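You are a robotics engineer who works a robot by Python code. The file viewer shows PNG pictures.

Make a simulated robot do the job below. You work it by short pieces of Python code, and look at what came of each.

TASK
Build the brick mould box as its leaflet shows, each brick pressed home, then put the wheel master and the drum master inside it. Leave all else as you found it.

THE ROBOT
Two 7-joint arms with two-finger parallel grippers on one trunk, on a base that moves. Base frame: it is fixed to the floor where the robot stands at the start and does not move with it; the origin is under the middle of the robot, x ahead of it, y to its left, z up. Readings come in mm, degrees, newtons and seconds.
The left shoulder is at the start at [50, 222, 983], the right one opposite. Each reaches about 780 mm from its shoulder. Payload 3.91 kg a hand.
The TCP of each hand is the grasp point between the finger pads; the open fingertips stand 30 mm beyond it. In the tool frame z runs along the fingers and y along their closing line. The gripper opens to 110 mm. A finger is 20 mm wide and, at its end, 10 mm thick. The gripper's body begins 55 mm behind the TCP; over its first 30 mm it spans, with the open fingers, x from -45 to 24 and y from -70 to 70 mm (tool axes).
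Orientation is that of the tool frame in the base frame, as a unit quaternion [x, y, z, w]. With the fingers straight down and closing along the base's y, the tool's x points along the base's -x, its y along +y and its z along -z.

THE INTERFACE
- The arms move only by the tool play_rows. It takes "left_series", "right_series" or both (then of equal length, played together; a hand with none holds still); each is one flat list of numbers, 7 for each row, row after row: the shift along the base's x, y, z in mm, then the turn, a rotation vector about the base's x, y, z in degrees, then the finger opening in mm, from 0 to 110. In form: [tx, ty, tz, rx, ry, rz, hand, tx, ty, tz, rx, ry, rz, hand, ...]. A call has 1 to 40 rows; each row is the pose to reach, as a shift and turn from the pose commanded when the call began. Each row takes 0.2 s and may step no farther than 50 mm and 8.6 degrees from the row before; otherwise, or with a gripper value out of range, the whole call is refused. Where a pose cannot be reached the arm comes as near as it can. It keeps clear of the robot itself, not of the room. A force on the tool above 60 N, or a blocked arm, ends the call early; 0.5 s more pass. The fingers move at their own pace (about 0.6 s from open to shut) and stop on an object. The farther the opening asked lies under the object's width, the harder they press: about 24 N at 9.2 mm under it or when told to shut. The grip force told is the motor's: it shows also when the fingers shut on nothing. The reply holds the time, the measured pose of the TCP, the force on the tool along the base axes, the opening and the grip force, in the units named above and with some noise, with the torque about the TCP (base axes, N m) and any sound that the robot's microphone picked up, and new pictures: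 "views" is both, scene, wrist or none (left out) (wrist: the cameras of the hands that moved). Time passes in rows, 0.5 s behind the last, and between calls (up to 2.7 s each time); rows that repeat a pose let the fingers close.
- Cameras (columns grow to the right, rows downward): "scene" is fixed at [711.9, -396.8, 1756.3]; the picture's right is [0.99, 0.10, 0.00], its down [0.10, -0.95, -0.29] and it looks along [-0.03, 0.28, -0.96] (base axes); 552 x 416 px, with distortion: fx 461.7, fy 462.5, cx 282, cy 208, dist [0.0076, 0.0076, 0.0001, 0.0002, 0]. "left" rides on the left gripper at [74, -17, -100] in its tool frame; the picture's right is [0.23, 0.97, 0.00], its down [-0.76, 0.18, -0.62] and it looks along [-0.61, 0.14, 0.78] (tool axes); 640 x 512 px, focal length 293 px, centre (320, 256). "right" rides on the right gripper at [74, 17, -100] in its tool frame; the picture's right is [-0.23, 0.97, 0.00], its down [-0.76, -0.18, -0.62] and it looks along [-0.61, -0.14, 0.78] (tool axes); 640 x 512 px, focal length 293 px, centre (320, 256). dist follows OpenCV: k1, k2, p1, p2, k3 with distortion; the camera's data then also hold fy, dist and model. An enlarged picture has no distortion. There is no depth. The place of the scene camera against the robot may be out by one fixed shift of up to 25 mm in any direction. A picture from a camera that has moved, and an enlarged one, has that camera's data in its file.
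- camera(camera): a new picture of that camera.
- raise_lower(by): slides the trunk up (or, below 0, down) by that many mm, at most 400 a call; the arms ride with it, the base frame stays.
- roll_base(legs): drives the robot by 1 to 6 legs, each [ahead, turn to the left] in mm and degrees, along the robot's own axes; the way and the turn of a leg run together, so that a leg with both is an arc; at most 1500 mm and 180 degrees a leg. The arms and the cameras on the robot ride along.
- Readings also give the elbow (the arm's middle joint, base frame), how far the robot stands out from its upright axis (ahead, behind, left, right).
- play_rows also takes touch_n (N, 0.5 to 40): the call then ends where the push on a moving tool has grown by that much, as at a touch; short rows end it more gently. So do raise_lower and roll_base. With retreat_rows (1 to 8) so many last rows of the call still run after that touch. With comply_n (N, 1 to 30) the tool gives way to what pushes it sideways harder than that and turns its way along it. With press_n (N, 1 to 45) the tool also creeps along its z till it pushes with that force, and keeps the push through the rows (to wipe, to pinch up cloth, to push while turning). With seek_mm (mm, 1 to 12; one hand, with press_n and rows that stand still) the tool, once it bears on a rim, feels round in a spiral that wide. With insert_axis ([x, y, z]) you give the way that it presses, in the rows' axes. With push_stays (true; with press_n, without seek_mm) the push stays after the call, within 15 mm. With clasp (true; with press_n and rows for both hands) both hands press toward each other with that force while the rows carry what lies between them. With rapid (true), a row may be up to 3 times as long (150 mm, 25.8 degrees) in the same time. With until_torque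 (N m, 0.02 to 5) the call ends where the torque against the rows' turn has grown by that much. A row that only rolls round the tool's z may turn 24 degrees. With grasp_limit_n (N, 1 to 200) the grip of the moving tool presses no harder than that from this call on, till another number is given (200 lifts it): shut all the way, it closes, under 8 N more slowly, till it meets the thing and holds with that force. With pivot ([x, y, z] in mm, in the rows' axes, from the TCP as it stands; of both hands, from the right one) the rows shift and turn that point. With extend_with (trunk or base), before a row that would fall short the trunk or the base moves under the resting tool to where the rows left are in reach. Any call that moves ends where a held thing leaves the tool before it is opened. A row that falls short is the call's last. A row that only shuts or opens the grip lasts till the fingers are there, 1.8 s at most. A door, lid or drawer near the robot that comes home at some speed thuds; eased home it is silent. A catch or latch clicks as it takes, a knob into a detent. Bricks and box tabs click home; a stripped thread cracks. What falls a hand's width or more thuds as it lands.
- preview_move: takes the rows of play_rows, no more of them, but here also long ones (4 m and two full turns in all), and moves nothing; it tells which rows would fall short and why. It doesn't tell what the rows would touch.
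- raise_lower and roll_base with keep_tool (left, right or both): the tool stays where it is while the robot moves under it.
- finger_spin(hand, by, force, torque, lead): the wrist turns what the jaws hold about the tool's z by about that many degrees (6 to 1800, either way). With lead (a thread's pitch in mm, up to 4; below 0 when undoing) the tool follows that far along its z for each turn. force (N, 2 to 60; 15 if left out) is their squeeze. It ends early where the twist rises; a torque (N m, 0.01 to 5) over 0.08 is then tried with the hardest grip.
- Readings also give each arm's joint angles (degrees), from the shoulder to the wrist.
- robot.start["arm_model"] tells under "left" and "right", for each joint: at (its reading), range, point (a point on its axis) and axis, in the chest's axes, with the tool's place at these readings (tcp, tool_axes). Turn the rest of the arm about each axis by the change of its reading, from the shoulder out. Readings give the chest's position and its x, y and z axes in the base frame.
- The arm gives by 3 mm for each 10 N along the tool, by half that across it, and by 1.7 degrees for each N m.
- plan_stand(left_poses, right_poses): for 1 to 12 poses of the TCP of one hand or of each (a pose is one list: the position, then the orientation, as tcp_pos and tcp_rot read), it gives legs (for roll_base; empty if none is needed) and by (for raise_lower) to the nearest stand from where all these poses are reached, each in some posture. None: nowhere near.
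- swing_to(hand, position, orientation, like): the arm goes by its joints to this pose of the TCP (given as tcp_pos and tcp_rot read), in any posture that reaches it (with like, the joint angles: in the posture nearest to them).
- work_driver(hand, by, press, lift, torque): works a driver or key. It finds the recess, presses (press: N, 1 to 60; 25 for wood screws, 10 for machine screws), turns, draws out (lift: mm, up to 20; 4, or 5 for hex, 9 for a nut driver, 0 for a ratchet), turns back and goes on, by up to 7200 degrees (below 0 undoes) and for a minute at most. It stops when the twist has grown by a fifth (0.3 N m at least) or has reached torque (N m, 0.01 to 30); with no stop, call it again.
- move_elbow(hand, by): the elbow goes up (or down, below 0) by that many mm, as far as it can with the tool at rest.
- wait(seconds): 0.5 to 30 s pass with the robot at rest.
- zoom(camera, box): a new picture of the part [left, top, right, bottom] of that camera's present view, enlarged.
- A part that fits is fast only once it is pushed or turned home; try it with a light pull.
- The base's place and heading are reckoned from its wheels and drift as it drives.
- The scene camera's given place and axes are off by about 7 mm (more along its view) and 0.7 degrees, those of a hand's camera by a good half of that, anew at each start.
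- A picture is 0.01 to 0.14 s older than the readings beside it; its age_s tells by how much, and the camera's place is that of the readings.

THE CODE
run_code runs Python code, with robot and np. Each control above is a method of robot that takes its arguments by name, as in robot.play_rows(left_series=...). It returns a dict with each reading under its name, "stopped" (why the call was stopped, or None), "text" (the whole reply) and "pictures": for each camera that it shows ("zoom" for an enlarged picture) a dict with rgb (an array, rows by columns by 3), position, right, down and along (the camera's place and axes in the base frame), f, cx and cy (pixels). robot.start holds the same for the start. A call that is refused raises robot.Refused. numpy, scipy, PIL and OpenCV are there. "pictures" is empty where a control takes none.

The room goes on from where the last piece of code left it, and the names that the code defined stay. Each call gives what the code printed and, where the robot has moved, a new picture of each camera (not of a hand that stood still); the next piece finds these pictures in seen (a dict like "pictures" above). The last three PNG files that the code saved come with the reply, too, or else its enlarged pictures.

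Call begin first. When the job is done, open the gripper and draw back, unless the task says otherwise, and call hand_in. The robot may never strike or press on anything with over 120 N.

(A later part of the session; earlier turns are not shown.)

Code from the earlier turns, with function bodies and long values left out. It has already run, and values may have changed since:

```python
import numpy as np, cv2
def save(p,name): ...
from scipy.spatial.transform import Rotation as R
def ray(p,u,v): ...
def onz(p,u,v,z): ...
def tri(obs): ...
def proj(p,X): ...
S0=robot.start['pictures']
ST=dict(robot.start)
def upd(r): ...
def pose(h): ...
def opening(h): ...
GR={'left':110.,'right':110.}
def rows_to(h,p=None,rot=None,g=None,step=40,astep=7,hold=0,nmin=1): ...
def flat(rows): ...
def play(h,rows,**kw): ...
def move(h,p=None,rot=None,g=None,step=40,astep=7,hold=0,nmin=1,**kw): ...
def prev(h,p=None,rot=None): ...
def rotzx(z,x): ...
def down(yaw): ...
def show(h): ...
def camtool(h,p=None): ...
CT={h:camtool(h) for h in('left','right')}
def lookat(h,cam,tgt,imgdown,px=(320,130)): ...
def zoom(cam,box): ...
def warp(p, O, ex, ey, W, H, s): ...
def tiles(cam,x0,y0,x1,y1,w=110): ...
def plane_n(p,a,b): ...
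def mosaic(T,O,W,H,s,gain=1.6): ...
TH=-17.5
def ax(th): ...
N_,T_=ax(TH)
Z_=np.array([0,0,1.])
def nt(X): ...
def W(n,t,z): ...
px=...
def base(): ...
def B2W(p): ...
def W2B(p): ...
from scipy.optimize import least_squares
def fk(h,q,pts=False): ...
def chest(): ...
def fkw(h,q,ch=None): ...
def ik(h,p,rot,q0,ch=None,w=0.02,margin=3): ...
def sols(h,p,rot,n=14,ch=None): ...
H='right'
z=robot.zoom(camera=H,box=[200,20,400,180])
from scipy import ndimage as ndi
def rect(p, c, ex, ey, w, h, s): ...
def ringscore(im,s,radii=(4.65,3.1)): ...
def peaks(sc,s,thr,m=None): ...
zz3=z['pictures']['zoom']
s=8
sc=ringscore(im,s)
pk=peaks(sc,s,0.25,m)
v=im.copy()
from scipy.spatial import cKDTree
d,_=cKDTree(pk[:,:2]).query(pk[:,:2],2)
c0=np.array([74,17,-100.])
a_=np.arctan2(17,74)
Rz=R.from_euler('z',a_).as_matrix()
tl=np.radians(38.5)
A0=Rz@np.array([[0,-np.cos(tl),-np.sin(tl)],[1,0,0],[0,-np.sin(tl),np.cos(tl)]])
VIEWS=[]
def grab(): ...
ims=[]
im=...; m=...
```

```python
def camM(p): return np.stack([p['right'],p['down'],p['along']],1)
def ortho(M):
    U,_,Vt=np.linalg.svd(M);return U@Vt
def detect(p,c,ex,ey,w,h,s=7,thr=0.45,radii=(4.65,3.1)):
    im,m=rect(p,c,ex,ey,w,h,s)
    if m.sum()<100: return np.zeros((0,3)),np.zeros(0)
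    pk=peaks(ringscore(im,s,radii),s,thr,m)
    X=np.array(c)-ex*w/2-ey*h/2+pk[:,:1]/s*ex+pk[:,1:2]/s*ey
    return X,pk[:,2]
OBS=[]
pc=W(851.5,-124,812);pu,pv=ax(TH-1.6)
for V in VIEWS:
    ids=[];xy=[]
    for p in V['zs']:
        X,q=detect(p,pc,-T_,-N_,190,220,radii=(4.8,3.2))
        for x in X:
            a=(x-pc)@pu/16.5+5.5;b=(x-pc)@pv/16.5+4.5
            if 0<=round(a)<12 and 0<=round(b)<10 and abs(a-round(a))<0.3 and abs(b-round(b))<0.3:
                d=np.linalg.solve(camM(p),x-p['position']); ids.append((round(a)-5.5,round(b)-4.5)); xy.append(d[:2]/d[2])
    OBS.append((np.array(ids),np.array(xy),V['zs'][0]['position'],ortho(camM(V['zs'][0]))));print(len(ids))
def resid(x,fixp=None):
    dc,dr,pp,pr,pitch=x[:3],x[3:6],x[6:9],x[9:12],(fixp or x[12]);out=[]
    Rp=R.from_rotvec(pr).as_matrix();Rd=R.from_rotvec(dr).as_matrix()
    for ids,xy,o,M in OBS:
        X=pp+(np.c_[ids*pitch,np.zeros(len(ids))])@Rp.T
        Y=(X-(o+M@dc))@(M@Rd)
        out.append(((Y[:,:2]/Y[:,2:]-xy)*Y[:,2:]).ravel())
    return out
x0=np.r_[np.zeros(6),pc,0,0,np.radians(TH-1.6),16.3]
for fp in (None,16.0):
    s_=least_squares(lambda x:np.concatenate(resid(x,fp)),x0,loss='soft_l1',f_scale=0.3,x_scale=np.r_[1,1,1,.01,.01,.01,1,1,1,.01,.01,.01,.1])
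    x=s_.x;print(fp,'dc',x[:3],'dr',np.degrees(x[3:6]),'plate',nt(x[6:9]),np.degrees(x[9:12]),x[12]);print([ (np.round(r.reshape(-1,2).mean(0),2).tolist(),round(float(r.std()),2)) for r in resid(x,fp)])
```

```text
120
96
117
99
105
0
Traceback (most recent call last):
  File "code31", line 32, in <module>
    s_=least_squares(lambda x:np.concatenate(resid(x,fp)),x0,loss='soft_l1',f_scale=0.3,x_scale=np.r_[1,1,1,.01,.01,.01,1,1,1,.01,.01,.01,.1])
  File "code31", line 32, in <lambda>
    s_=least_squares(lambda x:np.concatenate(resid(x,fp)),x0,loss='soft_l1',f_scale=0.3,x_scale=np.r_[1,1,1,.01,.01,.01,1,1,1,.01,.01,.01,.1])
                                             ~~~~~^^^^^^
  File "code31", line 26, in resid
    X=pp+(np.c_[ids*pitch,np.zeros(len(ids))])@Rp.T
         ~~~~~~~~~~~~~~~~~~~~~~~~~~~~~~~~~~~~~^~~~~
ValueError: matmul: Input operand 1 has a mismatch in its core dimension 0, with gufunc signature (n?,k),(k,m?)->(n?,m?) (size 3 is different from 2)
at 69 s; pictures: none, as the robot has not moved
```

```python
def plate_obs(V,pc,yaw,pit):
    pu,pv=ax(yaw); P=[]
    for p in V['zs']:
        X,q=detect(p,pc,-T_,-N_,190,220,radii=(4.8,3.2))
        for x in X:
            d=np.linalg.solve(camM(p),x-p['position']); P.append(((x-pc)@pu/pit+5.5,(x-pc)@pv/pit+4.5,d[0]/d[2],d[1]/d[2]))
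    P=np.array(P); ph=np.angle(np.exp(2j*np.pi*P[:,:2]).mean(0))/2/np.pi
    ab=P[:,:2]-ph; k=np.round(ab); ok=(np.abs(ab-k).max(1)<0.2)&(k[:,0]>=0)&(k[:,0]<12)&(k[:,1]>=0)&(k[:,1]<10)
    return (k[ok]-[5.5,4.5],P[ok,2:],V['zs'][0]['position'],ortho(camM(V['zs'][0])))
OBS=[plate_obs(V,pc,TH-1.6,16.5) for V in VIEWS];print([len(o[0]) for o in OBS])
def solve():
  for fp in (None,16.0):
    s_=least_squares(lambda x:np.concatenate(resid(x,fp)),x0,loss='soft_l1',f_scale=0.3,x_scale=np.r_[1,1,1,.01,.01,.01,1,1,1,.01,.01,.01,.1])
    x=s_.x;print(fp,'dc',x[:3],'dr',np.degrees(x[3:6]),'plate',nt(x[6:9]),np.degrees(x[9:12]),x[12]);print([ (np.round(r.reshape(-1,2).mean(0),2).tolist(),round(float(r.std()),2)) for r in resid(x,fp)])
  return x
x=solve()
# per-view PnP
for ids,xy,o,M in OBS:
    ok,rv,tv=cv2.solvePnP(np.c_[ids*16,np.zeros(len(ids))],xy.copy(),np.eye(3),None)
    Y=R.from_rotvec(rv.ravel()).apply(np.c_[ids*16,np.zeros(len(ids))])+tv.ravel()
    print(nt(o+M@tv.ravel()),np.degrees(R.from_matrix(M@R.from_rotvec(rv.ravel()).as_matrix()).as_rotvec()),np.std((Y[:,:2]/Y[:,2:]-xy)*Y[:,2:]))
```

```text
[120, 96, 117, 99, 105, 102]
None dc [ -0.23 -56.02  73.96] dr [ 0.54 -0.13  0.38] plate [ 849.74 -122.91  727.31] [  0.27   0.17 -19.48] 15.879941556644225
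[([0.18, 0.06], 0.13), ([0.01, 0.15], 0.14), ([-0.03, -0.03], 0.07), ([-0.23, 0.09], 0.24), ([-0.53, -0.43], 0.11), ([1.96, 0.07], 0.96)]
16.0 dc [ -0.3  -48.38  62.63] dr [ 0.43 -0.08  0.32] plate [ 849.7  -122.85  739.61] [  0.22   0.15 -19.4 ] 16.3
[([0.11, -0.0], 0.11), ([0.03, 0.17], 0.18), ([-0.01, 0.04], 0.09), ([-0.21, 0.11], 0.24), ([-0.57, -0.52], 0.09), ([1.93, 0.07], 0.94)]
[ 850.14 -122.79  819.8 ] [ -0.1   -0.13 -19.07] 0.05157150466673491
[ 849.69 -122.55  819.89] [ -0.14  -0.06 -19.1 ] 0.02704155434544154
[ 850.85 -123.09  819.08] [ -0.07  -0.03 -19.16] 0.03690741307934637
[ 850.38 -122.67  818.65] [ -0.11  -0.02 -19.06] 0.03316298063559969
[ 849.97 -123.7   819.95] [ -0.13   0.12 -19.05] 0.026243254106900694
[ 848.44 -121.35  819.75] [  0.03   0.13 -19.03] 0.030375948421796153
at 69 s; pictures: none, as the robot has not moved
```

```python
s_=least_squares(lambda x:np.r_[np.concatenate([r/np.sqrt(len(r))*2 for r in resid(x,16.0)]),x[:3]/6,np.degrees(x[3:6])/0.8,x[12]-16],x0,x_scale=np.r_[1,1,1,.01,.01,.01,1,1,1,.01,.01,.01,.1])
x=s_.x;print('dc',x[:3],'dr',np.degrees(x[3:6]),'plate',nt(x[6:9]),np.degrees(x[9:12]));print([ (np.round(r.reshape(-1,2).mean(0),2).tolist(),round(float(r.std()),2)) for r in resid(x,16.)])
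DC,DR=x[:3].copy(),R.from_rotvec(x[3:6]).as_matrix()
move(H,W(770,60,930),down(TH))
V=robot.camera(camera=H)['pictures'][H]
im,m=rect(V,W(800,60,810),-T_,-N_,400,300,3); cv2.circle(im,(600,540),12,(255,0,0),2); save(im,'a.png')
```

```text
dc [0.03 0.12 0.25] dr [0.29 0.04 0.17] plate [ 849.74 -122.12  818.92] [  0.12   0.1  -19.21]
[([0.22, 0.16], 0.11), ([0.17, 0.36], 0.2), ([0.18, -0.06], 0.16), ([-0.63, 0.36], 0.52), ([-0.92, -0.84], 0.08), ([0.99, 0.03], 0.49)]
at 73 s; pictures: scene, right, a.png
```

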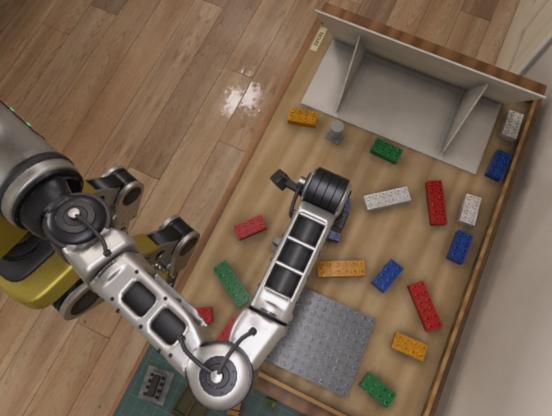

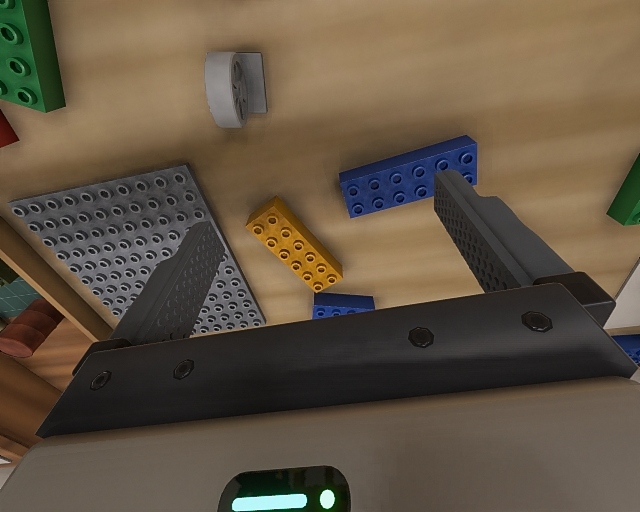

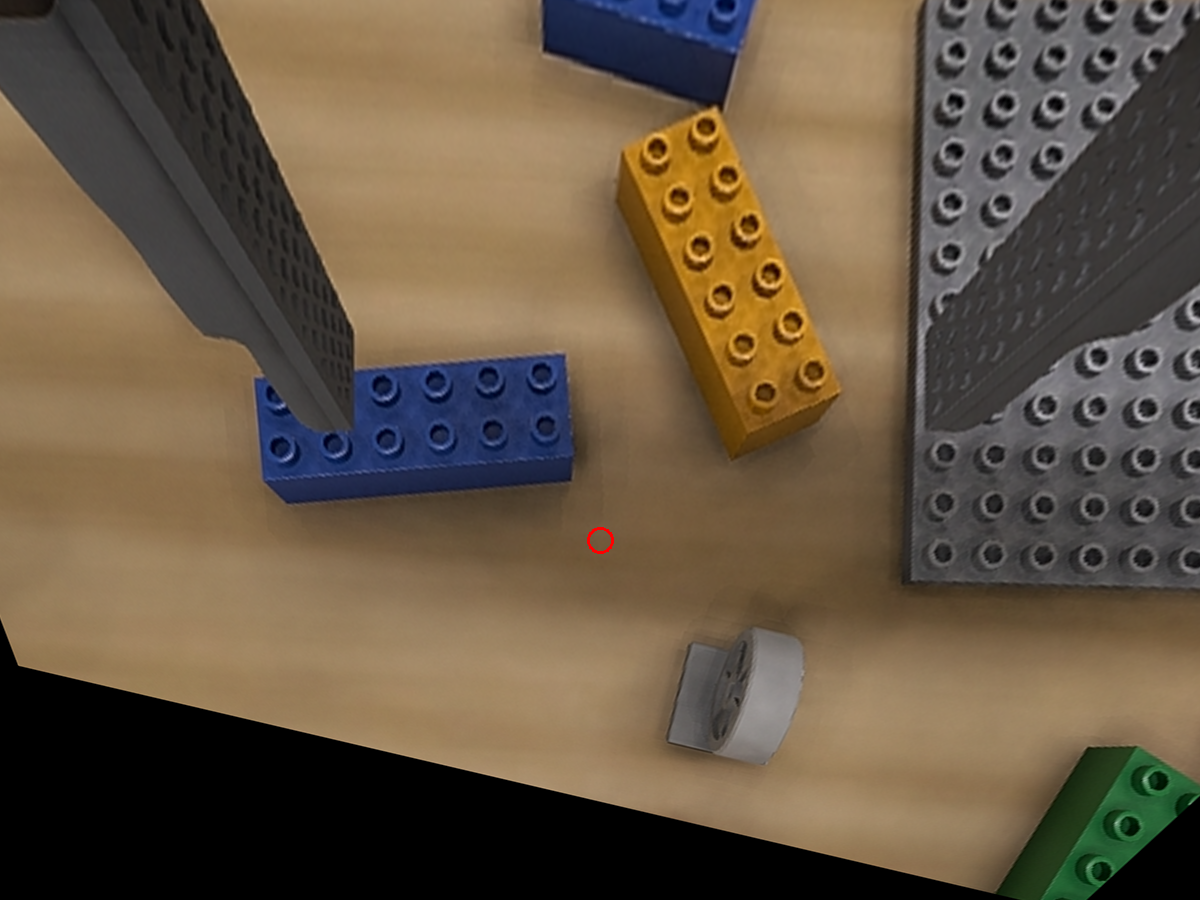

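```python
move(H,W(720,140,930),down(TH),g=0,hold=2)
move(H,W(720,140,862),down(TH))
show(H)
r=play(H,[[0,0,-4*i,0,0,0,0] for i in range(1,12)],touch_n=3); show(H)
r=upd(robot.wait(seconds=0.5)); show(H)
ZT=zoom(H,[260,140,400,252]); save(ZT,'a.png'); PT=pose(H)
move(H,pose(H)[0]+[0,0,60])
```

```text
right pos [728.4 -84.7 861.1] z [ 0.01 -0.01 -1.  ] x [-0.95  0.3  -0.01] F [0.2, 0.3, -0.1] open 0.0 ff 19.0 j [66.7, 78.8, -72.6, 108.2, -96.3, 86.4, -79.4]
STOPPED stopped in row 8 (right hand): the force on the tool changed by as much as was asked; the commanded pose now lies on the row's line, as far along as the tool got
right pos [729.5 -81.5 839.3] z [ 0.01 -0.   -1.  ] x [-0.95  0.3  -0.01] F [0.0, -0.4, 0.2] open 0.0 ff 18.5 j [64.2, 77.9, -73.7, 107.1, -98.1, 83.1, -79.4]
right pos [729.4 -81.5 839.3] z [ 0.01 -0.   -1.  ] x [-0.95  0.3  -0.01] F [0.5, 0.0, 0.0] open 0.0 ff 18.7 j [64.2, 77.9, -73.7, 107.1, -98.1, 83.1, -79.4]
at 79 s; pictures: scene, right, a.png
```

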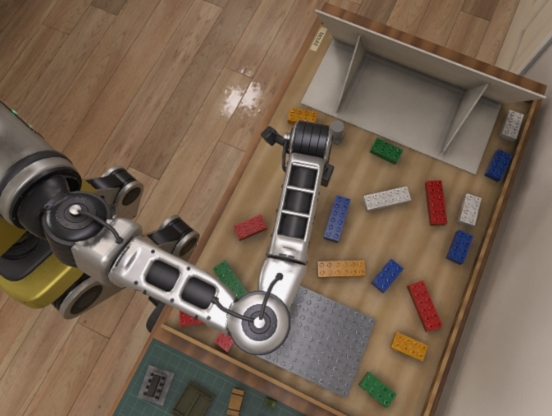

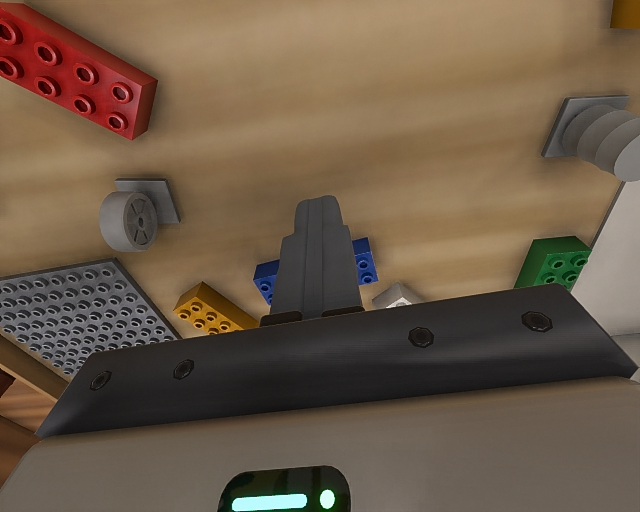

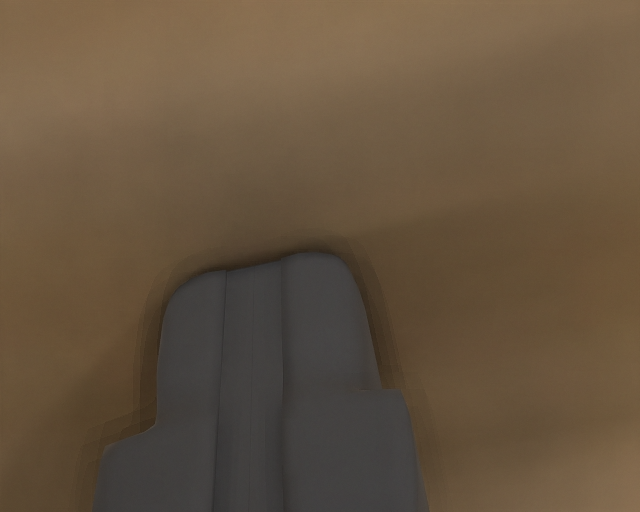

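```python
def tp():
    # tool pose from the camera's (finer) data
    p=robot.camera(camera=H)['pictures'][H]; Mt=ortho(camM(p))@A0.T
    return np.array(ST[H+'_tcp_pos']),Mt
def yawtilt(Mt):
    rv=np.degrees(R.from_matrix(Mt@down(TH).as_matrix().T).as_rotvec()); return rv
upd(robot.wait(seconds=0.5)); p0,M_=tp(); print(p0,yawtilt(M_),ST['chest position'])
cum=np.zeros(3)
for d in ([0,0,0],[1,0,0],[1,0,0],[1,0,0],[-1,0,0],[-1,0,0],[0,1,0],[0,1,0],[0,-1,0],[0,-1,0],[0,0,-10],[0,0,-10],[0,0,-10],[0,0,30],[30,0,0],[-30,0,0],[0,0,0]):
    play(H,[list(d)+[0,0,0,0]]*2); cum+=d; p,M_=tp(); print(d,p-p0-cum,yawtilt(M_),ST['chest position'],ST['time'])
```

```text
[728.3 -81.6 899.1] [-0.11 -0.43 -0.07] [186.7, -167.6, 1097.3]
[0, 0, 0] [-0.1  0.  -0.1] [-0.12 -0.41 -0.06] [186.6, -167.6, 1097.3] 79.7
[1, 0, 0] [-0.2  0.4 -0.2] [-0.24 -0.34 -0.04] [186.7, -167.6, 1097.3] 80.2
[1, 0, 0] [-0.3 -1.4  0.1] [-0.18 -0.43 -0.1 ] [186.7, -167.6, 1097.3] 80.7
[1, 0, 0] [ 0.6 -2.2  0.7] [-0.17 -0.48 -0.15] [186.7, -167.6, 1097.3] 81.2
[-1, 0, 0] [ 1.5 -2.1  0.8] [-0.16 -0.5  -0.15] [186.6, -167.6, 1097.3] 81.7
[-1, 0, 0] [ 0.7 -0.2 -0.1] [-0.25 -0.4  -0.02] [186.7, -167.6, 1097.3] 82.3
[0, 1, 0] [-0.1 -1.2 -0.4] [-0.26 -0.36 -0.08] [186.7, -167.6, 1097.3] 82.8
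[0, 1, 0] [ 0.3 -0.9  0.2] [-0.12 -0.47 -0.1 ] [186.7, -167.6, 1097.3] 83.3
[0, -1, 0] [0.4 0.1 0.3] [-0.11 -0.48 -0.11] [186.7, -167.6, 1097.3] 83.8
[0, -1, 0] [ 1.1 -2.3  0.3] [-0.19 -0.41 -0.11] [186.6, -167.7, 1097.3] 84.3
[0, 0, -10] [-0.2 -1.   0.6] [-0.29 -0.43 -0.09] [186.7, -167.6, 1097.3] 84.9
[0, 0, -10] [-1.8 -1.   0.3] [-0.1  -0.5  -0.15] [186.7, -167.6, 1097.3] 85.4
[0, 0, -10] [-0.5 -1.  -0.8] [-0.17 -0.47 -0.14] [186.7, -167.6, 1097.3] 86.0
[0, 0, 30] [-1.7 -1.7  0.9] [-0.14 -0.47 -0.17] [186.8, -167.6, 1097.2] 86.7
[30, 0, 0] [ 0.5 -1.8  1.6] [-0.18 -0.45 -0.1 ] [186.4, -167.6, 1097.3] 87.4
[-30, 0, 0] [-0.1 -0.2  1.3] [-0.22 -0.46 -0.08] [186.8, -167.6, 1097.3] 88.2
[0, 0, 0] [-0.2 -0.2  1.3] [-0.24 -0.38 -0.05] [186.6, -167.6, 1097.3] 88.6
at 89 s; pictures: scene
```

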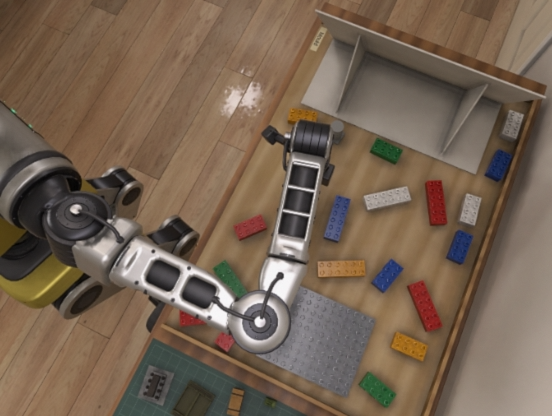

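```python
def fix(p):
    q=dict(p); M=ortho(camM(p)); q['position']=p['position']+M@DC; M2=M@DR
    q['right'],q['down'],q['along']=M2[:,0],M2[:,1],M2[:,2]; return q
def grid(nu,nv,z=0): return np.array([[(i-(nu-1)/2)*16,(j-(nv-1)/2)*16,z] for i in range(nu) for j in range(nv)],float)
def fitobj(ps,model,c,Rm,tol=4.5,mode='6',thr=0.45,iters=2,radii=(4.6,3.05)):
    # ps: pictures from one camera place. model: stud tops. returns c,Rm,n,rms,ids
    c=np.array(c,float);Rm=np.array(Rm);o=ps[0]['position']
    for it in range(iters):
        D=[];I=[]
        for zl in np.unique(np.round(model[:,2],1)):
            sel=np.nonzero(np.abs(model[:,2]-zl)<0.2)[0];mm=model[sel]
            mid=(mm.max(0)+mm.min(0))/2;ext=mm.max(0)-mm.min(0)+26
            Xs=[detect(p,c+Rm@mid,Rm[:,0],-Rm[:,1],ext[0],ext[1],thr=thr,radii=radii)[0] for p in ps]
            X=np.vstack(Xs)
            if len(X)==0: continue
            L=(X-c)@Rm; d,k=cKDTree(mm[:,:2]).query(L[:,:2])
            ok=d<(tol if it==0 else 1.5)
            for x,kk in zip(X[ok],k[ok]): D.append((x-o)/np.linalg.norm(x-o));I.append(sel[kk])
        if len(set(I))<3: return None
        D=np.array(D);I=np.array(I)
        def un(x):
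            if mode=='6': return c+x[:3],R.from_rotvec(x[3:]/100).as_matrix()@Rm
            if mode=='4': return c+x[:3],Rm@R.from_rotvec([0,0,x[3]/100]).as_matrix()
            if mode=='3': return c+Rm@np.r_[x[:2],0],Rm@R.from_rotvec([0,0,x[2]/100]).as_matrix()
        def f(x):
            cc,RR=un(x);Y=cc+model[I]@RR.T-o
            return (Y-(Y*D).sum(1,keepdims=True)*D).ravel()
        s=least_squares(f,np.zeros(int(mode)),loss='cauchy',f_scale=0.25 if it else 1.0)
        c,Rm=un(s.x); e=np.linalg.norm(s.fun.reshape(-1,3),axis=1)
    good=e<0.5
    return dict(c=c,R=Rm,n=len(set(I[good])),rms=float(np.sqrt((e[good]**2).mean())) if good.any() else 9,ids=sorted(set(I[good])),bad=int((~good).sum()))
def Rz_(a): return R.from_euler('z',a,degrees=True).as_matrix()
def yawof(M): return np.degrees(np.arctan2(M[1,0],M[0,0]))
PL=dict(c=W(849.9,-122.5,819.2),R=Rz_(-19.15))
move(H,W(850,-120,890),down(TH),g=110,hold=1)
cum=np.zeros(3);first=None
for d in ([0,0,0],[1,0,0],[1,0,0],[1,0,0],[-1,0,0],[-1,0,0],[0,1,0],[0,1,0],[0,-1,0],[0,-1,0],[0,0,-10],[0,0,10],[30,0,0],[-30,0,0],[0,0,0]):
    play(H,[list(d)+[0,0,0,110]]*2); cum+=d
    z=fix(zoom(H,[200,20,440,212])); f=fitobj([z],grid(12,10),PL['c'],PL['R'])
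    camtrue=PL['c']+PL['R']@f['R'].T@(z['position']-f['c']); Rt=PL['R']@f['R'].T@camM(z)@DR.T@A0.T
    tcptrue=camtrue-Rt@c0
    if first is None: first=(tcptrue,pose(H)[0])
    print(d,'vision err',tcptrue-first[0]-cum,'reading err',pose(H)[0]-first[1]-cum,yawtilt(Rt),f['n'],round(f['rms'],3))
```

```text
[0, 0, 0] vision err [0. 0. 0.] reading err [0. 0. 0.] [ 0.11 -0.06 -0.24] 40 0.027
[1, 0, 0] vision err [-1.08  1.04 -0.04] reading err [-1.4  1.7 -0.2] [ 0.13 -0.06 -0.26] 39 0.028
[1, 0, 0] vision err [-1.15  1.26  1.  ] reading err [-0.7  1.5  0.2] [ 0.09 -0.05 -0.22] 38 0.029
[1, 0, 0] vision err [-1.17  1.39  0.92] reading err [-0.4  1.   0.8] [ 0.09 -0.08 -0.23] 38 0.024
[-1, 0, 0] vision err [-1.11  1.24  2.01] reading err [-1.   1.3  1.5] [ 0.08 -0.09 -0.25] 39 0.023
[-1, 0, 0] vision err [-0.76  1.67  2.06] reading err [-1.   1.7  1.4] [ 0.09 -0.1  -0.26] 40 0.028
[0, 1, 0] vision err [-0.79  1.7   2.03] reading err [-0.4  1.   2. ] [ 0.11 -0.07 -0.25] 38 0.029
[0, 1, 0] vision err [-0.88  1.78  2.06] reading err [0.  2.  1.5] [ 0.11 -0.07 -0.25] 38 0.03
[0, -1, 0] vision err [-0.82  2.39  1.98] reading err [-1.3  2.   2.2] [ 0.1  -0.04 -0.22] 38 0.031
[0, -1, 0] vision err [-0.85  2.19  1.9 ] reading err [-1.   2.8  2.2] [ 0.12 -0.08 -0.24] 39 0.03
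[0, 0, -10] vision err [-0.68  2.25  1.95] reading err [0.3 2.3 2.6] [ 0.11 -0.02 -0.25] 35 0.03
[0, 0, 10] vision err [-0.86  3.14  1.17] reading err [-0.8  2.4  0.5] [ 0.13 -0.05 -0.25] 37 0.031
[30, 0, 0] vision err [-0.68  4.15  1.27] reading err [-1.9  4.1  1.3] [ 0.2   0.16 -0.6 ] 39 0.036
[-30, 0, 0] vision err [-0.05  2.83  0.98] reading err [1.3 2.3 1.1] [ 0.18  0.09 -0.7 ] 38 0.027
[0, 0, 0] vision err [-0.14  2.82  1.17] reading err [1.3 2.3 1.2] [ 0.18  0.16 -0.71] 38 0.03
at 99 s; pictures: scene, right, 224_zoom.png, 226_zoom.png, 228_zoom.png
```

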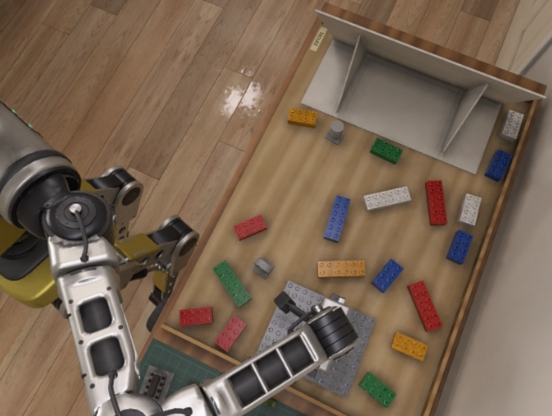

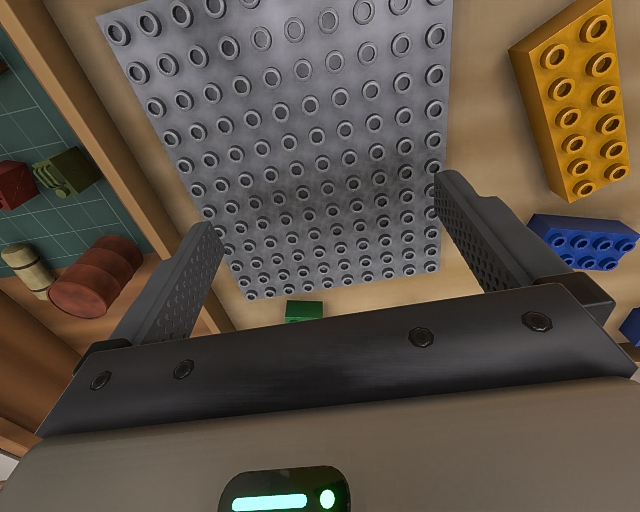

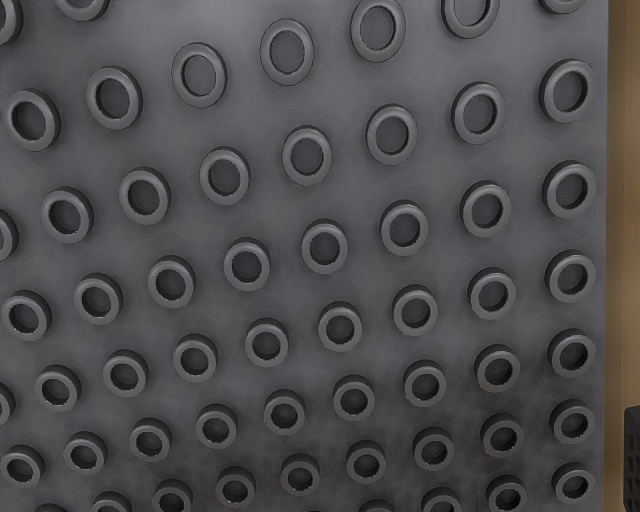

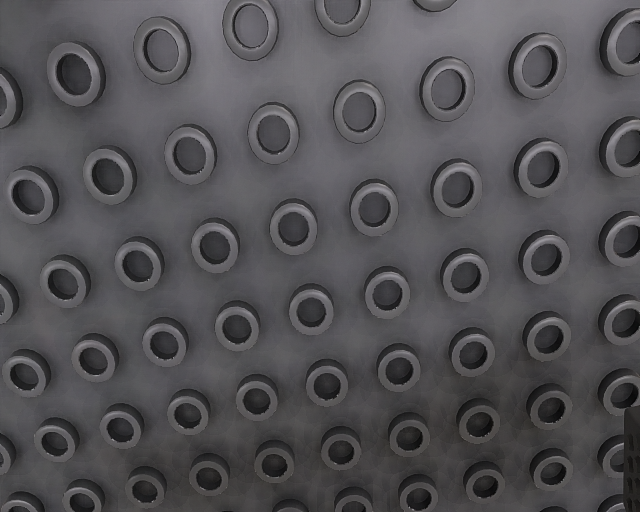

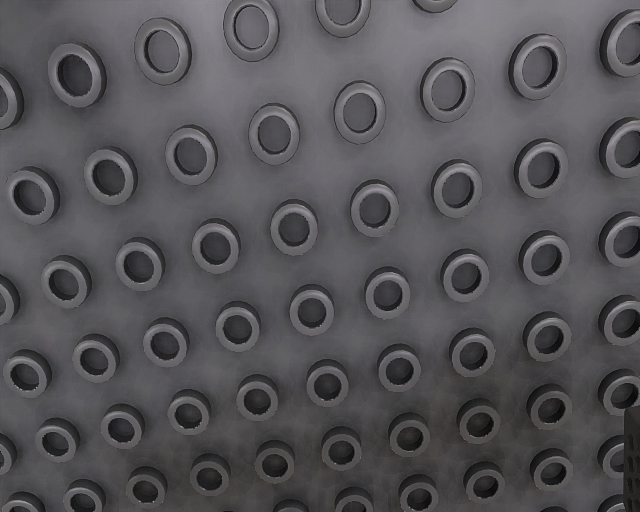

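```python
move(H,pose(H)[0]+[0,0,70])
save(zoom('scene',[230,235,300,295]),'a.png')
move(H,W(740,-30,960),down(TH))
V=fix(robot.camera(camera=H)['pictures'][H])
uv=proj(V,nt(np.zeros(3))+onz(S0['scene'],263,266,830));print(uv,nt(onz(S0['scene'],263,266,830)))
save(zoom(H,[uv[0]-70,max(0,uv[1]-56),uv[0]+70,max(0,uv[1]-56)+112]),'b.png')
```

```text
[294.2   97.27] [701.62 -38.01 830.  ]
at 101 s; pictures: scene, right, a.png, b.png
```

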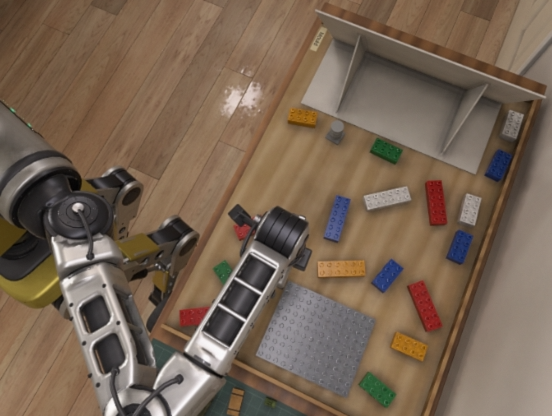

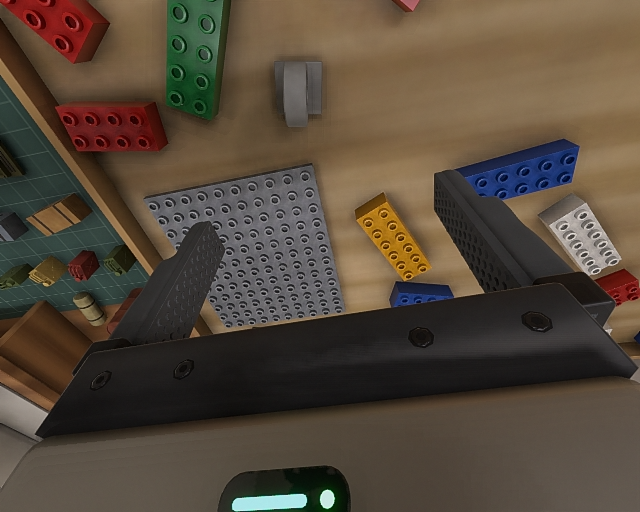

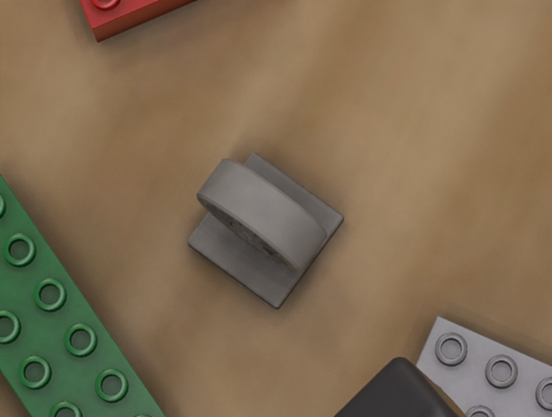

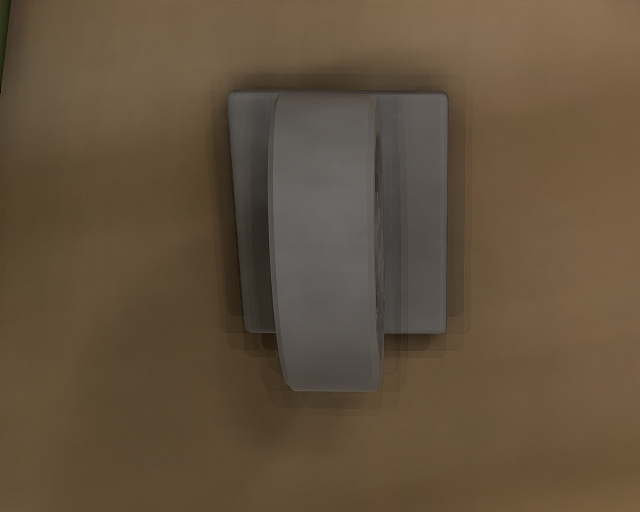

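```python
CT['right']=(c0,A0)
def safe_move(p,rot,**kw):
    r=robot.preview_move(**{H+'_series':flat(rows_to(H,p,rot))})
    if 'every row' not in r['text']:
        print('NOT MOVED:',r['text']); raise RuntimeError('unreachable')
    return move(H,p,rot,**kw)
p,rot=lookat(H,W(900,60,1060),W(1060,400,830),[0,0,1],px=(320,140))
print(nt(p),rot.as_matrix()[:,2])
safe_move(W(850,50,980),down(TH+20))
safe_move(p,rot); show(H)
VA=fix(robot.camera(camera=H)['pictures'][H])
ZA=fix(zoom(H,[220,60,420,220])); save(np.rot90(ZA['rgb'],2).copy(),'a.png')
```

```text
[ 952.45  171.45 1035.66] [ 0.45  0.49 -0.75]
NOT MOVED: right hand would fall short: row 8, 9, 10, 11 (row 8: joint 7 at its end (1 is at the shoulder); short by 3.0 mm and 1.0 degrees; another posture of the arm reaches the last pose; with extend_with the robot looks for a place from which the rows are in reach)
Traceback (most recent call last):
  File "code38", line 11, in <module>
    safe_move(p,rot); show(H)
    ~~~~~~~~~^^^^^^^
  File "code38", line 6, in safe_move
    print('NOT MOVED:',r['text']); raise RuntimeError('unreachable')
                                   ^^^^^^^^^^^^^^^^^^^^^^^^^^^^^^^^^
RuntimeError: unreachable
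at 103 s; pictures: scene, right
```

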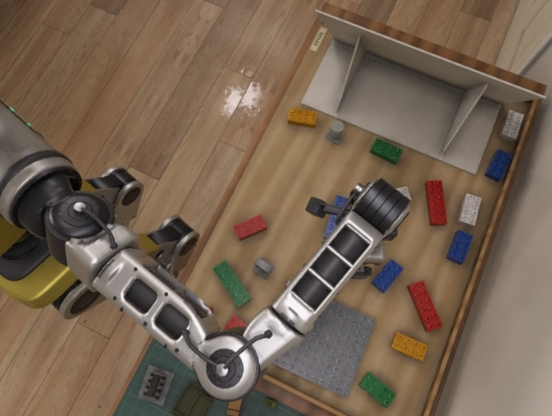

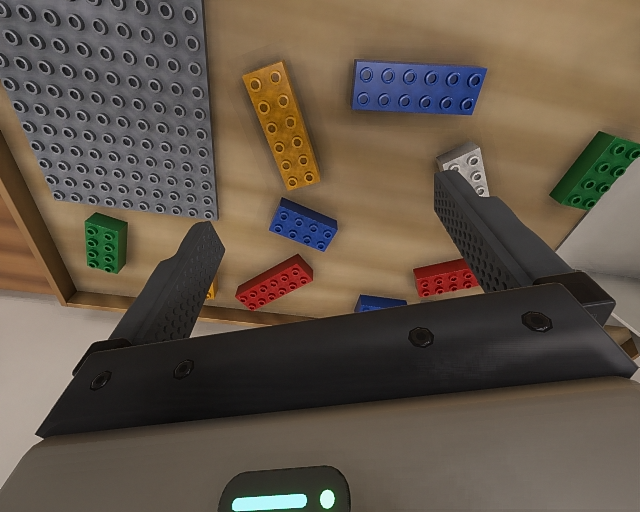

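```python
CUR={'yaw':20.}
def mkrot(yaw,lean=(0,0)):
    # lean: degrees by which the finger direction tips toward +n, +t
    v=lean[0]*N_+lean[1]*T_
    return R.from_rotvec(np.radians(np.cross(-Z_,v)))*down(TH+yaw)
def decomp(rot):
    z=rot.as_matrix()[:,2]; hz=np.array([z@N_,z@T_]); a=np.degrees(np.arctan2(np.linalg.norm(hz),-z[2]))
    lean=hz/(np.linalg.norm(hz)+1e-12)*a
    y=np.degrees((mkrot(0,lean).inv()*rot).as_rotvec()[2])*-1
    y+=360*np.round((CUR['yaw']-y)/360)
    return y,lean
def path_rows(wps,step=35,astep=7.5):
    # wps: list of (p,yaw,lean,g)
    p0,r0=pose(H); y,l=decomp(r0); p=p0; g=GR[H]; rows=[]
    for (p1,y1,l1,g1) in wps:
        p1=p if p1 is None else np.array(p1,float); y1=y if y1 is None else y1; l1=l if l1 is None else np.array(l1,float); g=g if g1 is None else g1
        n=int(max(1,np.ceil(np.linalg.norm(p1-p)/step),np.ceil(np.hypot(y1-y,np.linalg.norm(l1-l))/astep)))
        for i in range(1,n+1):
            a=i/n
            rows.append(list(p+(p1-p)*a-p0)+list(np.degrees((mkrot(y+(y1-y)*a,l+(l1-l)*a)*r0.inv()).as_rotvec()))+[g])
        p,y,l=p1,y1,l1
    return rows,y
def check(rows):
    r=robot.preview_move(**{H+'_series':flat(rows)})
    return 'every row' in r['text'],r['text']
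def go(p=None,yaw=None,lean=None,g=None,step=35,hold=1,dry=False,**kw):
    y0,l0=decomp(pose(H)[1])
    if yaw is not None and abs(yaw-y0)>165 and not dry:
        p0=pose(H)[0]; go(None if p is None else (p0+np.array(p))/2,(y0+yaw)/2,None if lean is None else (l0+np.array(lean))/2,g,step,0)
    rows,y=path_rows([(p,yaw,lean,g)],step)
    ok,txt=check(rows)
    if dry: print(txt);return ok
    if not ok: print('NOT MOVED:',txt); raise RuntimeError('unreachable')
    r=play(H,rows+[rows[-1]]*hold,**kw); CUR['yaw']=y
    return r
def st():
    p,r=pose(H);y,l=decomp(r)
    print('tcp',nt(p),'yaw %.1f'%y,'lean',l,'F',ST[H+'_contact_force'],'open',ST[H+'_opening'],'ff',ST[H+'_finger_force'],'j',np.round(ST[H+'_joint angles']),'elbow',np.round(nt(np.array(ST[H+'_elbow']))))
st()
go(W(850,50,1000),-120,(0,0));st()
go(W(950,170,1000),-120,(20,40));st()
```

```text
tcp [849.19  50.6  980.1 ] yaw 20.2 lean [-0.33 -0.11] F [0.1, 0.1, 0.5] open 110.0 ff 0.1 j [  63.   92.  -50.   91.  -89.  103. -129.] elbow [ 741. -206. 1107.]
tcp [ 850.32   50.01 1000.2 ] yaw -120.2 lean [-0.18 -0.14] F [-0.5, -0.4, -0.2] open 110.0 ff 0.0 j [ 61.  91. -44.  90. -90. 107.  11.] elbow [ 746. -202. 1108.]
tcp [949.22 172.31 998.5 ] yaw -120.3 lean [20.11 39.82] F [-1.0, 1.0, -0.7] open 110.0 ff 0.1 j [ 55.  89. -47.  81. -93.  53.   4.] elbow [ 749. -195. 1097.]
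at 108 s; pictures: scene, right
```

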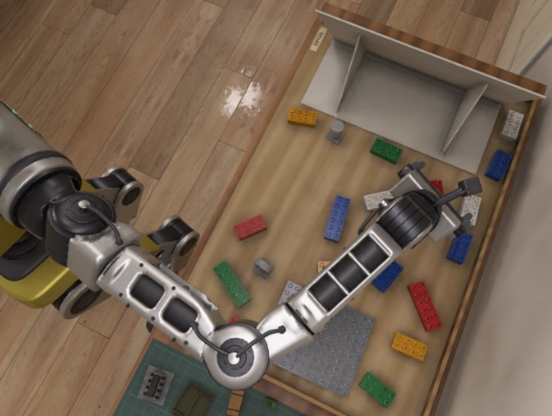

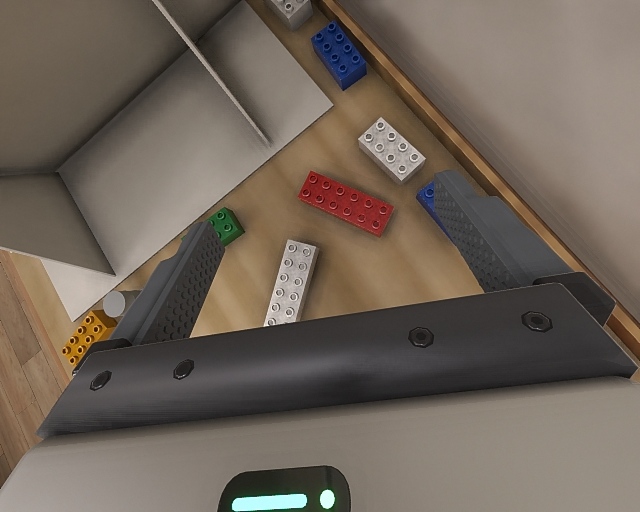

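```python
VA=fix(robot.camera(camera=H)['pictures'][H])
go(W(985,180,1000),-110,(20,62));st()
VB=fix(robot.camera(camera=H)['pictures'][H])
uv=proj(VB,W(1070,440,830));print(uv)
ZB=fix(zoom(H,[uv[0]-100,max(0,uv[1]-90),uv[0]+100,max(0,uv[1]-90)+160])); save(ZB,'a.png')
```

```text
tcp [ 985.38  177.   1001.6 ] yaw -109.7 lean [19.94 62.41] F [-0.5, -1.0, -0.6] open 110.0 ff 0.2 j [ 50.  91. -55.  72. -46.  28. -44.] elbow [ 740. -203. 1101.]
[327.9  131.94]
at 110 s; pictures: scene, right, a.png
```

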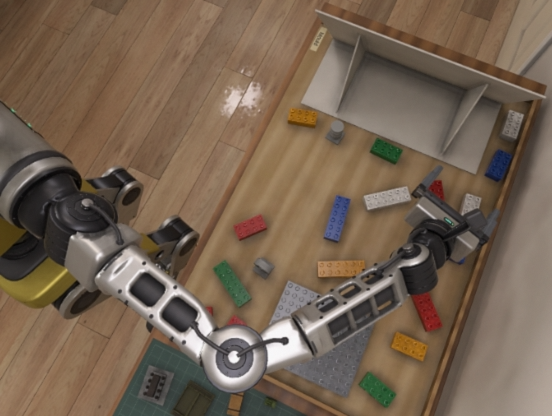

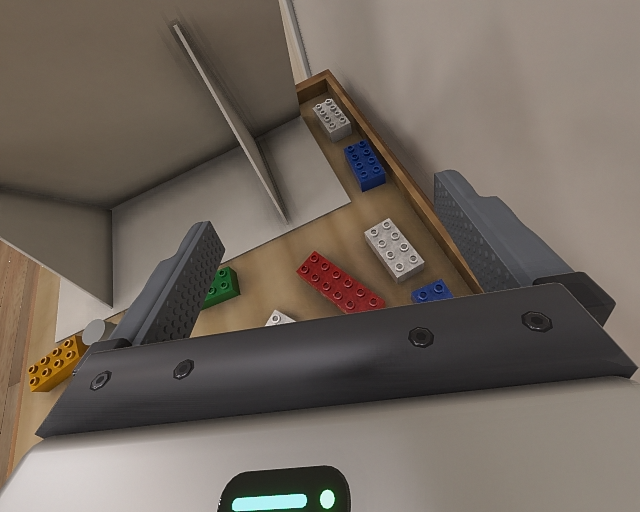

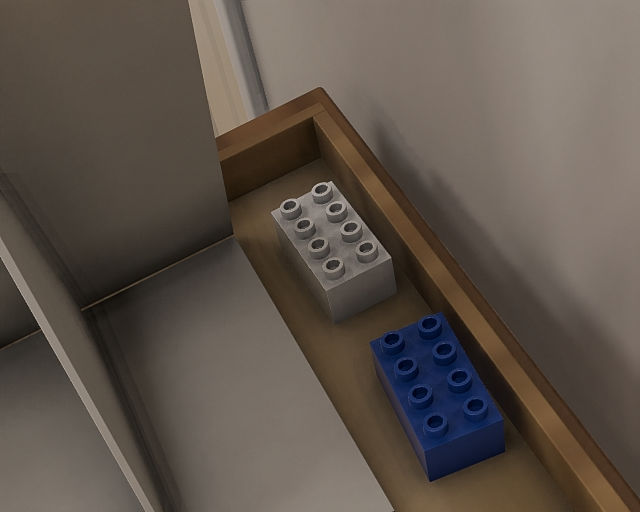

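```python
ZTAB=805.3; ZB_=ZTAB+23.8
def findbrick(ps,c,L,z=None,rad=25,mode='4',thr=0.4):
    z=ZB_ if z is None else z
    c=np.array([c[0],c[1],z]); w=L*16+2*rad+14
    X=np.vstack([detect(p,c,np.array([1.,0,0]),np.array([0,-1.,0]),w,w,s=6,thr=thr)[0] for p in ps])[:,:2]
    if len(X)<3: return None
    G=grid(L,2)[:,:2]; best=(0,); tr=cKDTree(X)
    for i in range(len(X)):
        for j in range(len(X)):
            d=X[j]-X[i]; dn=np.linalg.norm(d)
            if 14.5<dn<17.5:
                e=d/dn; M=np.array([[e[0],-e[1]],[e[1],e[0]]])
                for g in G:
                    cc=X[i]-M@g
                    off=np.linalg.norm(cc-c[:2])
                    if off>rad: continue
                    dd,_=tr.query(cc+G@M.T); sc=np.clip(1-(dd/4)**2,0,1).sum()-off*0.004
                    if sc>best[0]: best=(sc,cc,np.degrees(np.arctan2(e[1],e[0])))
    if best[0]<2.5: return None
    return fitobj(ps,grid(L,2),np.r_[best[1],z],Rz_(best[2]),mode=mode,thr=thr)
def relyaw(M): return (yawof(M)-TH+90)%180-90
def desc(f): return None if f is None else '%s yaw %.1f n=%d rms %.2f bad %d'%(nt(f['c']),relyaw(f['R']),f['n'],f['rms'],f['bad'])
def zoomat(X,size=110,V=None):
    V=V or fix(robot.camera(camera=H)['pictures'][H])
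    uv=proj(V,X); w=float(np.clip(size*293/np.linalg.norm(X-V['position'])*1.25,107,400));h=w*0.8
    x0=np.clip(uv[0]-w/2,0,640-w);y0=np.clip(uv[1]-h/2,0,512-h)
    return fix(zoom(H,[x0,y0,x0+w,y0+h]))
SOFF=PL['c']-onz(S0['scene'],316.7,337.5,819); print('scene offset',nt(SOFF))
BR={k:dict(c=onz(S0['scene'],*uv,827)+SOFF,L=6 if '6' in k else 4) for k,uv in px.items() if k[0] in 'rgbyw' and k!='wheel'}
for k in ('w4a','b4a','w4b','r6a'):
    f=findbrick([zoomat(BR[k]['c'],V=VB)],BR[k]['c'],BR[k]['L']); print(k,nt(BR[k]['c']),desc(f))
    if f: BR[k].update(f)
print('rim floor corner',nt(onz(ZB,321,156,ZTAB)),'top',[nt(onz(ZB,313,117,z)) for z in (825,830,835)])
print('rim floor',nt(onz(ZB,571,511,ZTAB)),'rim top',[nt(onz(ZB,610,511,z)) for z in (825,830,835)])
print('table corner',nt(onz(ZB,322,87,ZTAB-6)))
print('panel foot',nt(onz(ZB,233,236,ZTAB+3)),'stand corner',nt(onz(VB,351,202,ZTAB+3)),nt(onz(VB,55,343,ZTAB+3)))
print('gusset foot',nt(onz(VB,288,224,ZTAB+3)),nt(onz(VB,113,308,ZTAB+3)))
print('gusset top',[nt(onz(VB,173,25,z)) for z in (1000,1020)], tri([(VB,173,25),(S0['scene'],487,85)]))
o,d=ray(VB,279,0); print([nt(o+d*s) for s in (250,280,310)])
```

```text
scene offset [-4.16  0.19  0.2 ]
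w4a [1074.38  476.15  827.2 ] [1087.34  467.9   834.42] yaw 89.1 n=8 rms 0.04 bad 0
b4a [1073.    369.32  827.2 ] [1084.94  365.46  833.8 ] yaw 82.8 n=8 rms 0.02 bad 0
w4b [1047.27  247.87  827.2 ] [1054.31  242.71  833.12] yaw -87.4 n=8 rms 0.02 bad 0
r6a [973.42 232.57 827.2 ] [984.39 232.35 833.2 ] yaw -66.2 n=11 rms 0.03 bad 0
rim floor corner [1118.2   555.14  805.3 ] top [array([1119.1 ,  556.46,  825.  ]), array([1116.75,  548.65,  830.  ]), array([1114.39,  540.84,  835.  ])]
rim floor [1104.33  297.62  805.3 ] rim top [array([1107.35,  278.32,  825.  ]), array([1105.21,  275.42,  830.  ]), array([1103.06,  272.52,  835.  ])]
table corner [1146.06  616.68  799.3 ]
panel foot [1056.92  527.65  808.3 ] stand corner [1047.72  333.05  808.3 ] [621.96 353.97 808.3 ]
gusset foot [964.29 348.64 808.3 ] [708.68 360.53 808.3 ]
gusset top [array([ 962.08,  459.85, 1000.  ]), array([ 966.42,  396.  , 1020.  ])] (array([1038.05,   91.86, 1017.3 ]), [4.0, 4.0])
[array([1036.39,  343.32, 1022.72]), array([1042.48,  370.84, 1012.45]), array([1048.57,  398.36, 1002.17])]
at 110 s; pictures: 252_zoom.png, 253_zoom.png, 254_zoom.png
```

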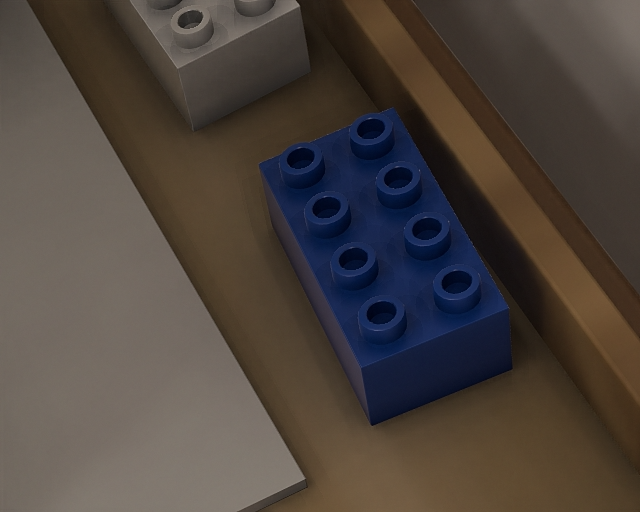

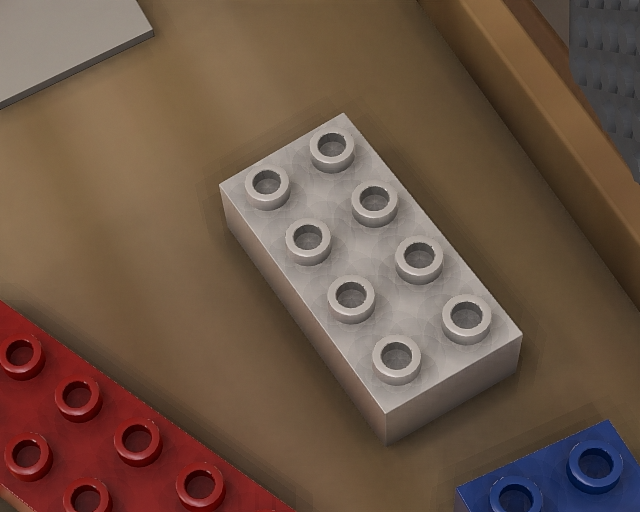

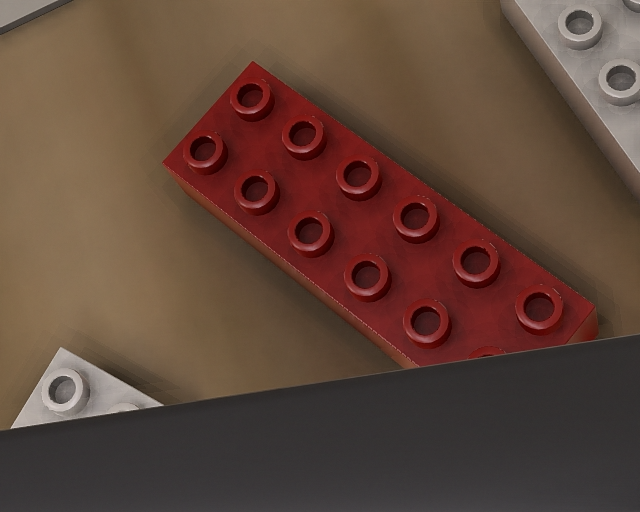

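```python
go(W(880,20,1000),-120,(10,20))
for (n,t,z_,yaw,lean) in [(880,-110,950,-180,(35,0)),(850,-90,950,-90,(0,35)),(850,-130,950,-90,(0,0)),(860,-130,950,-180,(0,0)),(850,-130,950,-270,(0,0)),(850,-140,950,-180,(0,30)),(850,-110,950,-180,(10,-20))]:
    try:
        go(W(n,t,z_),yaw,lean); VIEWS.append(grab()); st()
    except RuntimeError: pass
```

```text
tcp [ 880.38 -109.53  952.1 ] yaw -180.1 lean [34.95  0.05] F [0.4, -0.1, 0.0] open 110.0 ff 0.1 j [  32.  138.  -68.  122. -110.   40.   89.] elbow [ 628. -290. 1281.]
tcp [852.06 -91.52 947.3 ] yaw -90.1 lean [-0.08 35.3 ] F [-0.4, -0.2, 0.2] open 110.0 ff 0.0 j [ 76. 132. -87. 101. -51.  60. -60.] elbow [ 621. -369. 1150.]
tcp [ 850.1  -127.89  950.8 ] yaw -90.1 lean [ 0.02 -0.16] F [1.0, -0.7, -0.1] open 110.0 ff 0.0 j [ 51. 128. -68. 103. -69.  75. -42.] elbow [ 650. -322. 1209.]
tcp [ 859.99 -130.64  949.  ] yaw -179.9 lean [-0.26  0.19] F [0.5, 0.3, -1.0] open 110.0 ff 0.1 j [ 38. 130. -67. 100. -61.  67.  42.] elbow [ 650. -304. 1244.]
tcp [ 849.22 -131.73  950.5 ] yaw -269.9 lean [-0.14 -0.18] F [0.4, 0.2, -0.7] open 110.0 ff 0.2 j [ 21. 137. -66. 103. -46.  55. 124.] elbow [ 639. -253. 1294.]
tcp [ 849.15 -137.84  949.4 ] yaw -180.3 lean [-0.21 29.99] F [0.1, -0.3, -0.2] open 110.0 ff 0.1 j [ 71. 136. -86.  99. -50.  64.  25.] elbow [ 606. -374. 1169.]
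tcp [ 850.74 -110.28  951.6 ] yaw -179.7 lean [ 10.37 -20.08] F [0.3, 0.0, -0.2] open 110.0 ff 0.2 j [ 26. 127. -52. 109. -82.  76.  66.] elbow [ 669. -262. 1252.]
at 133 s; pictures: scene, right, 303_zoom.png, 304_zoom.png, 305_zoom.png
```

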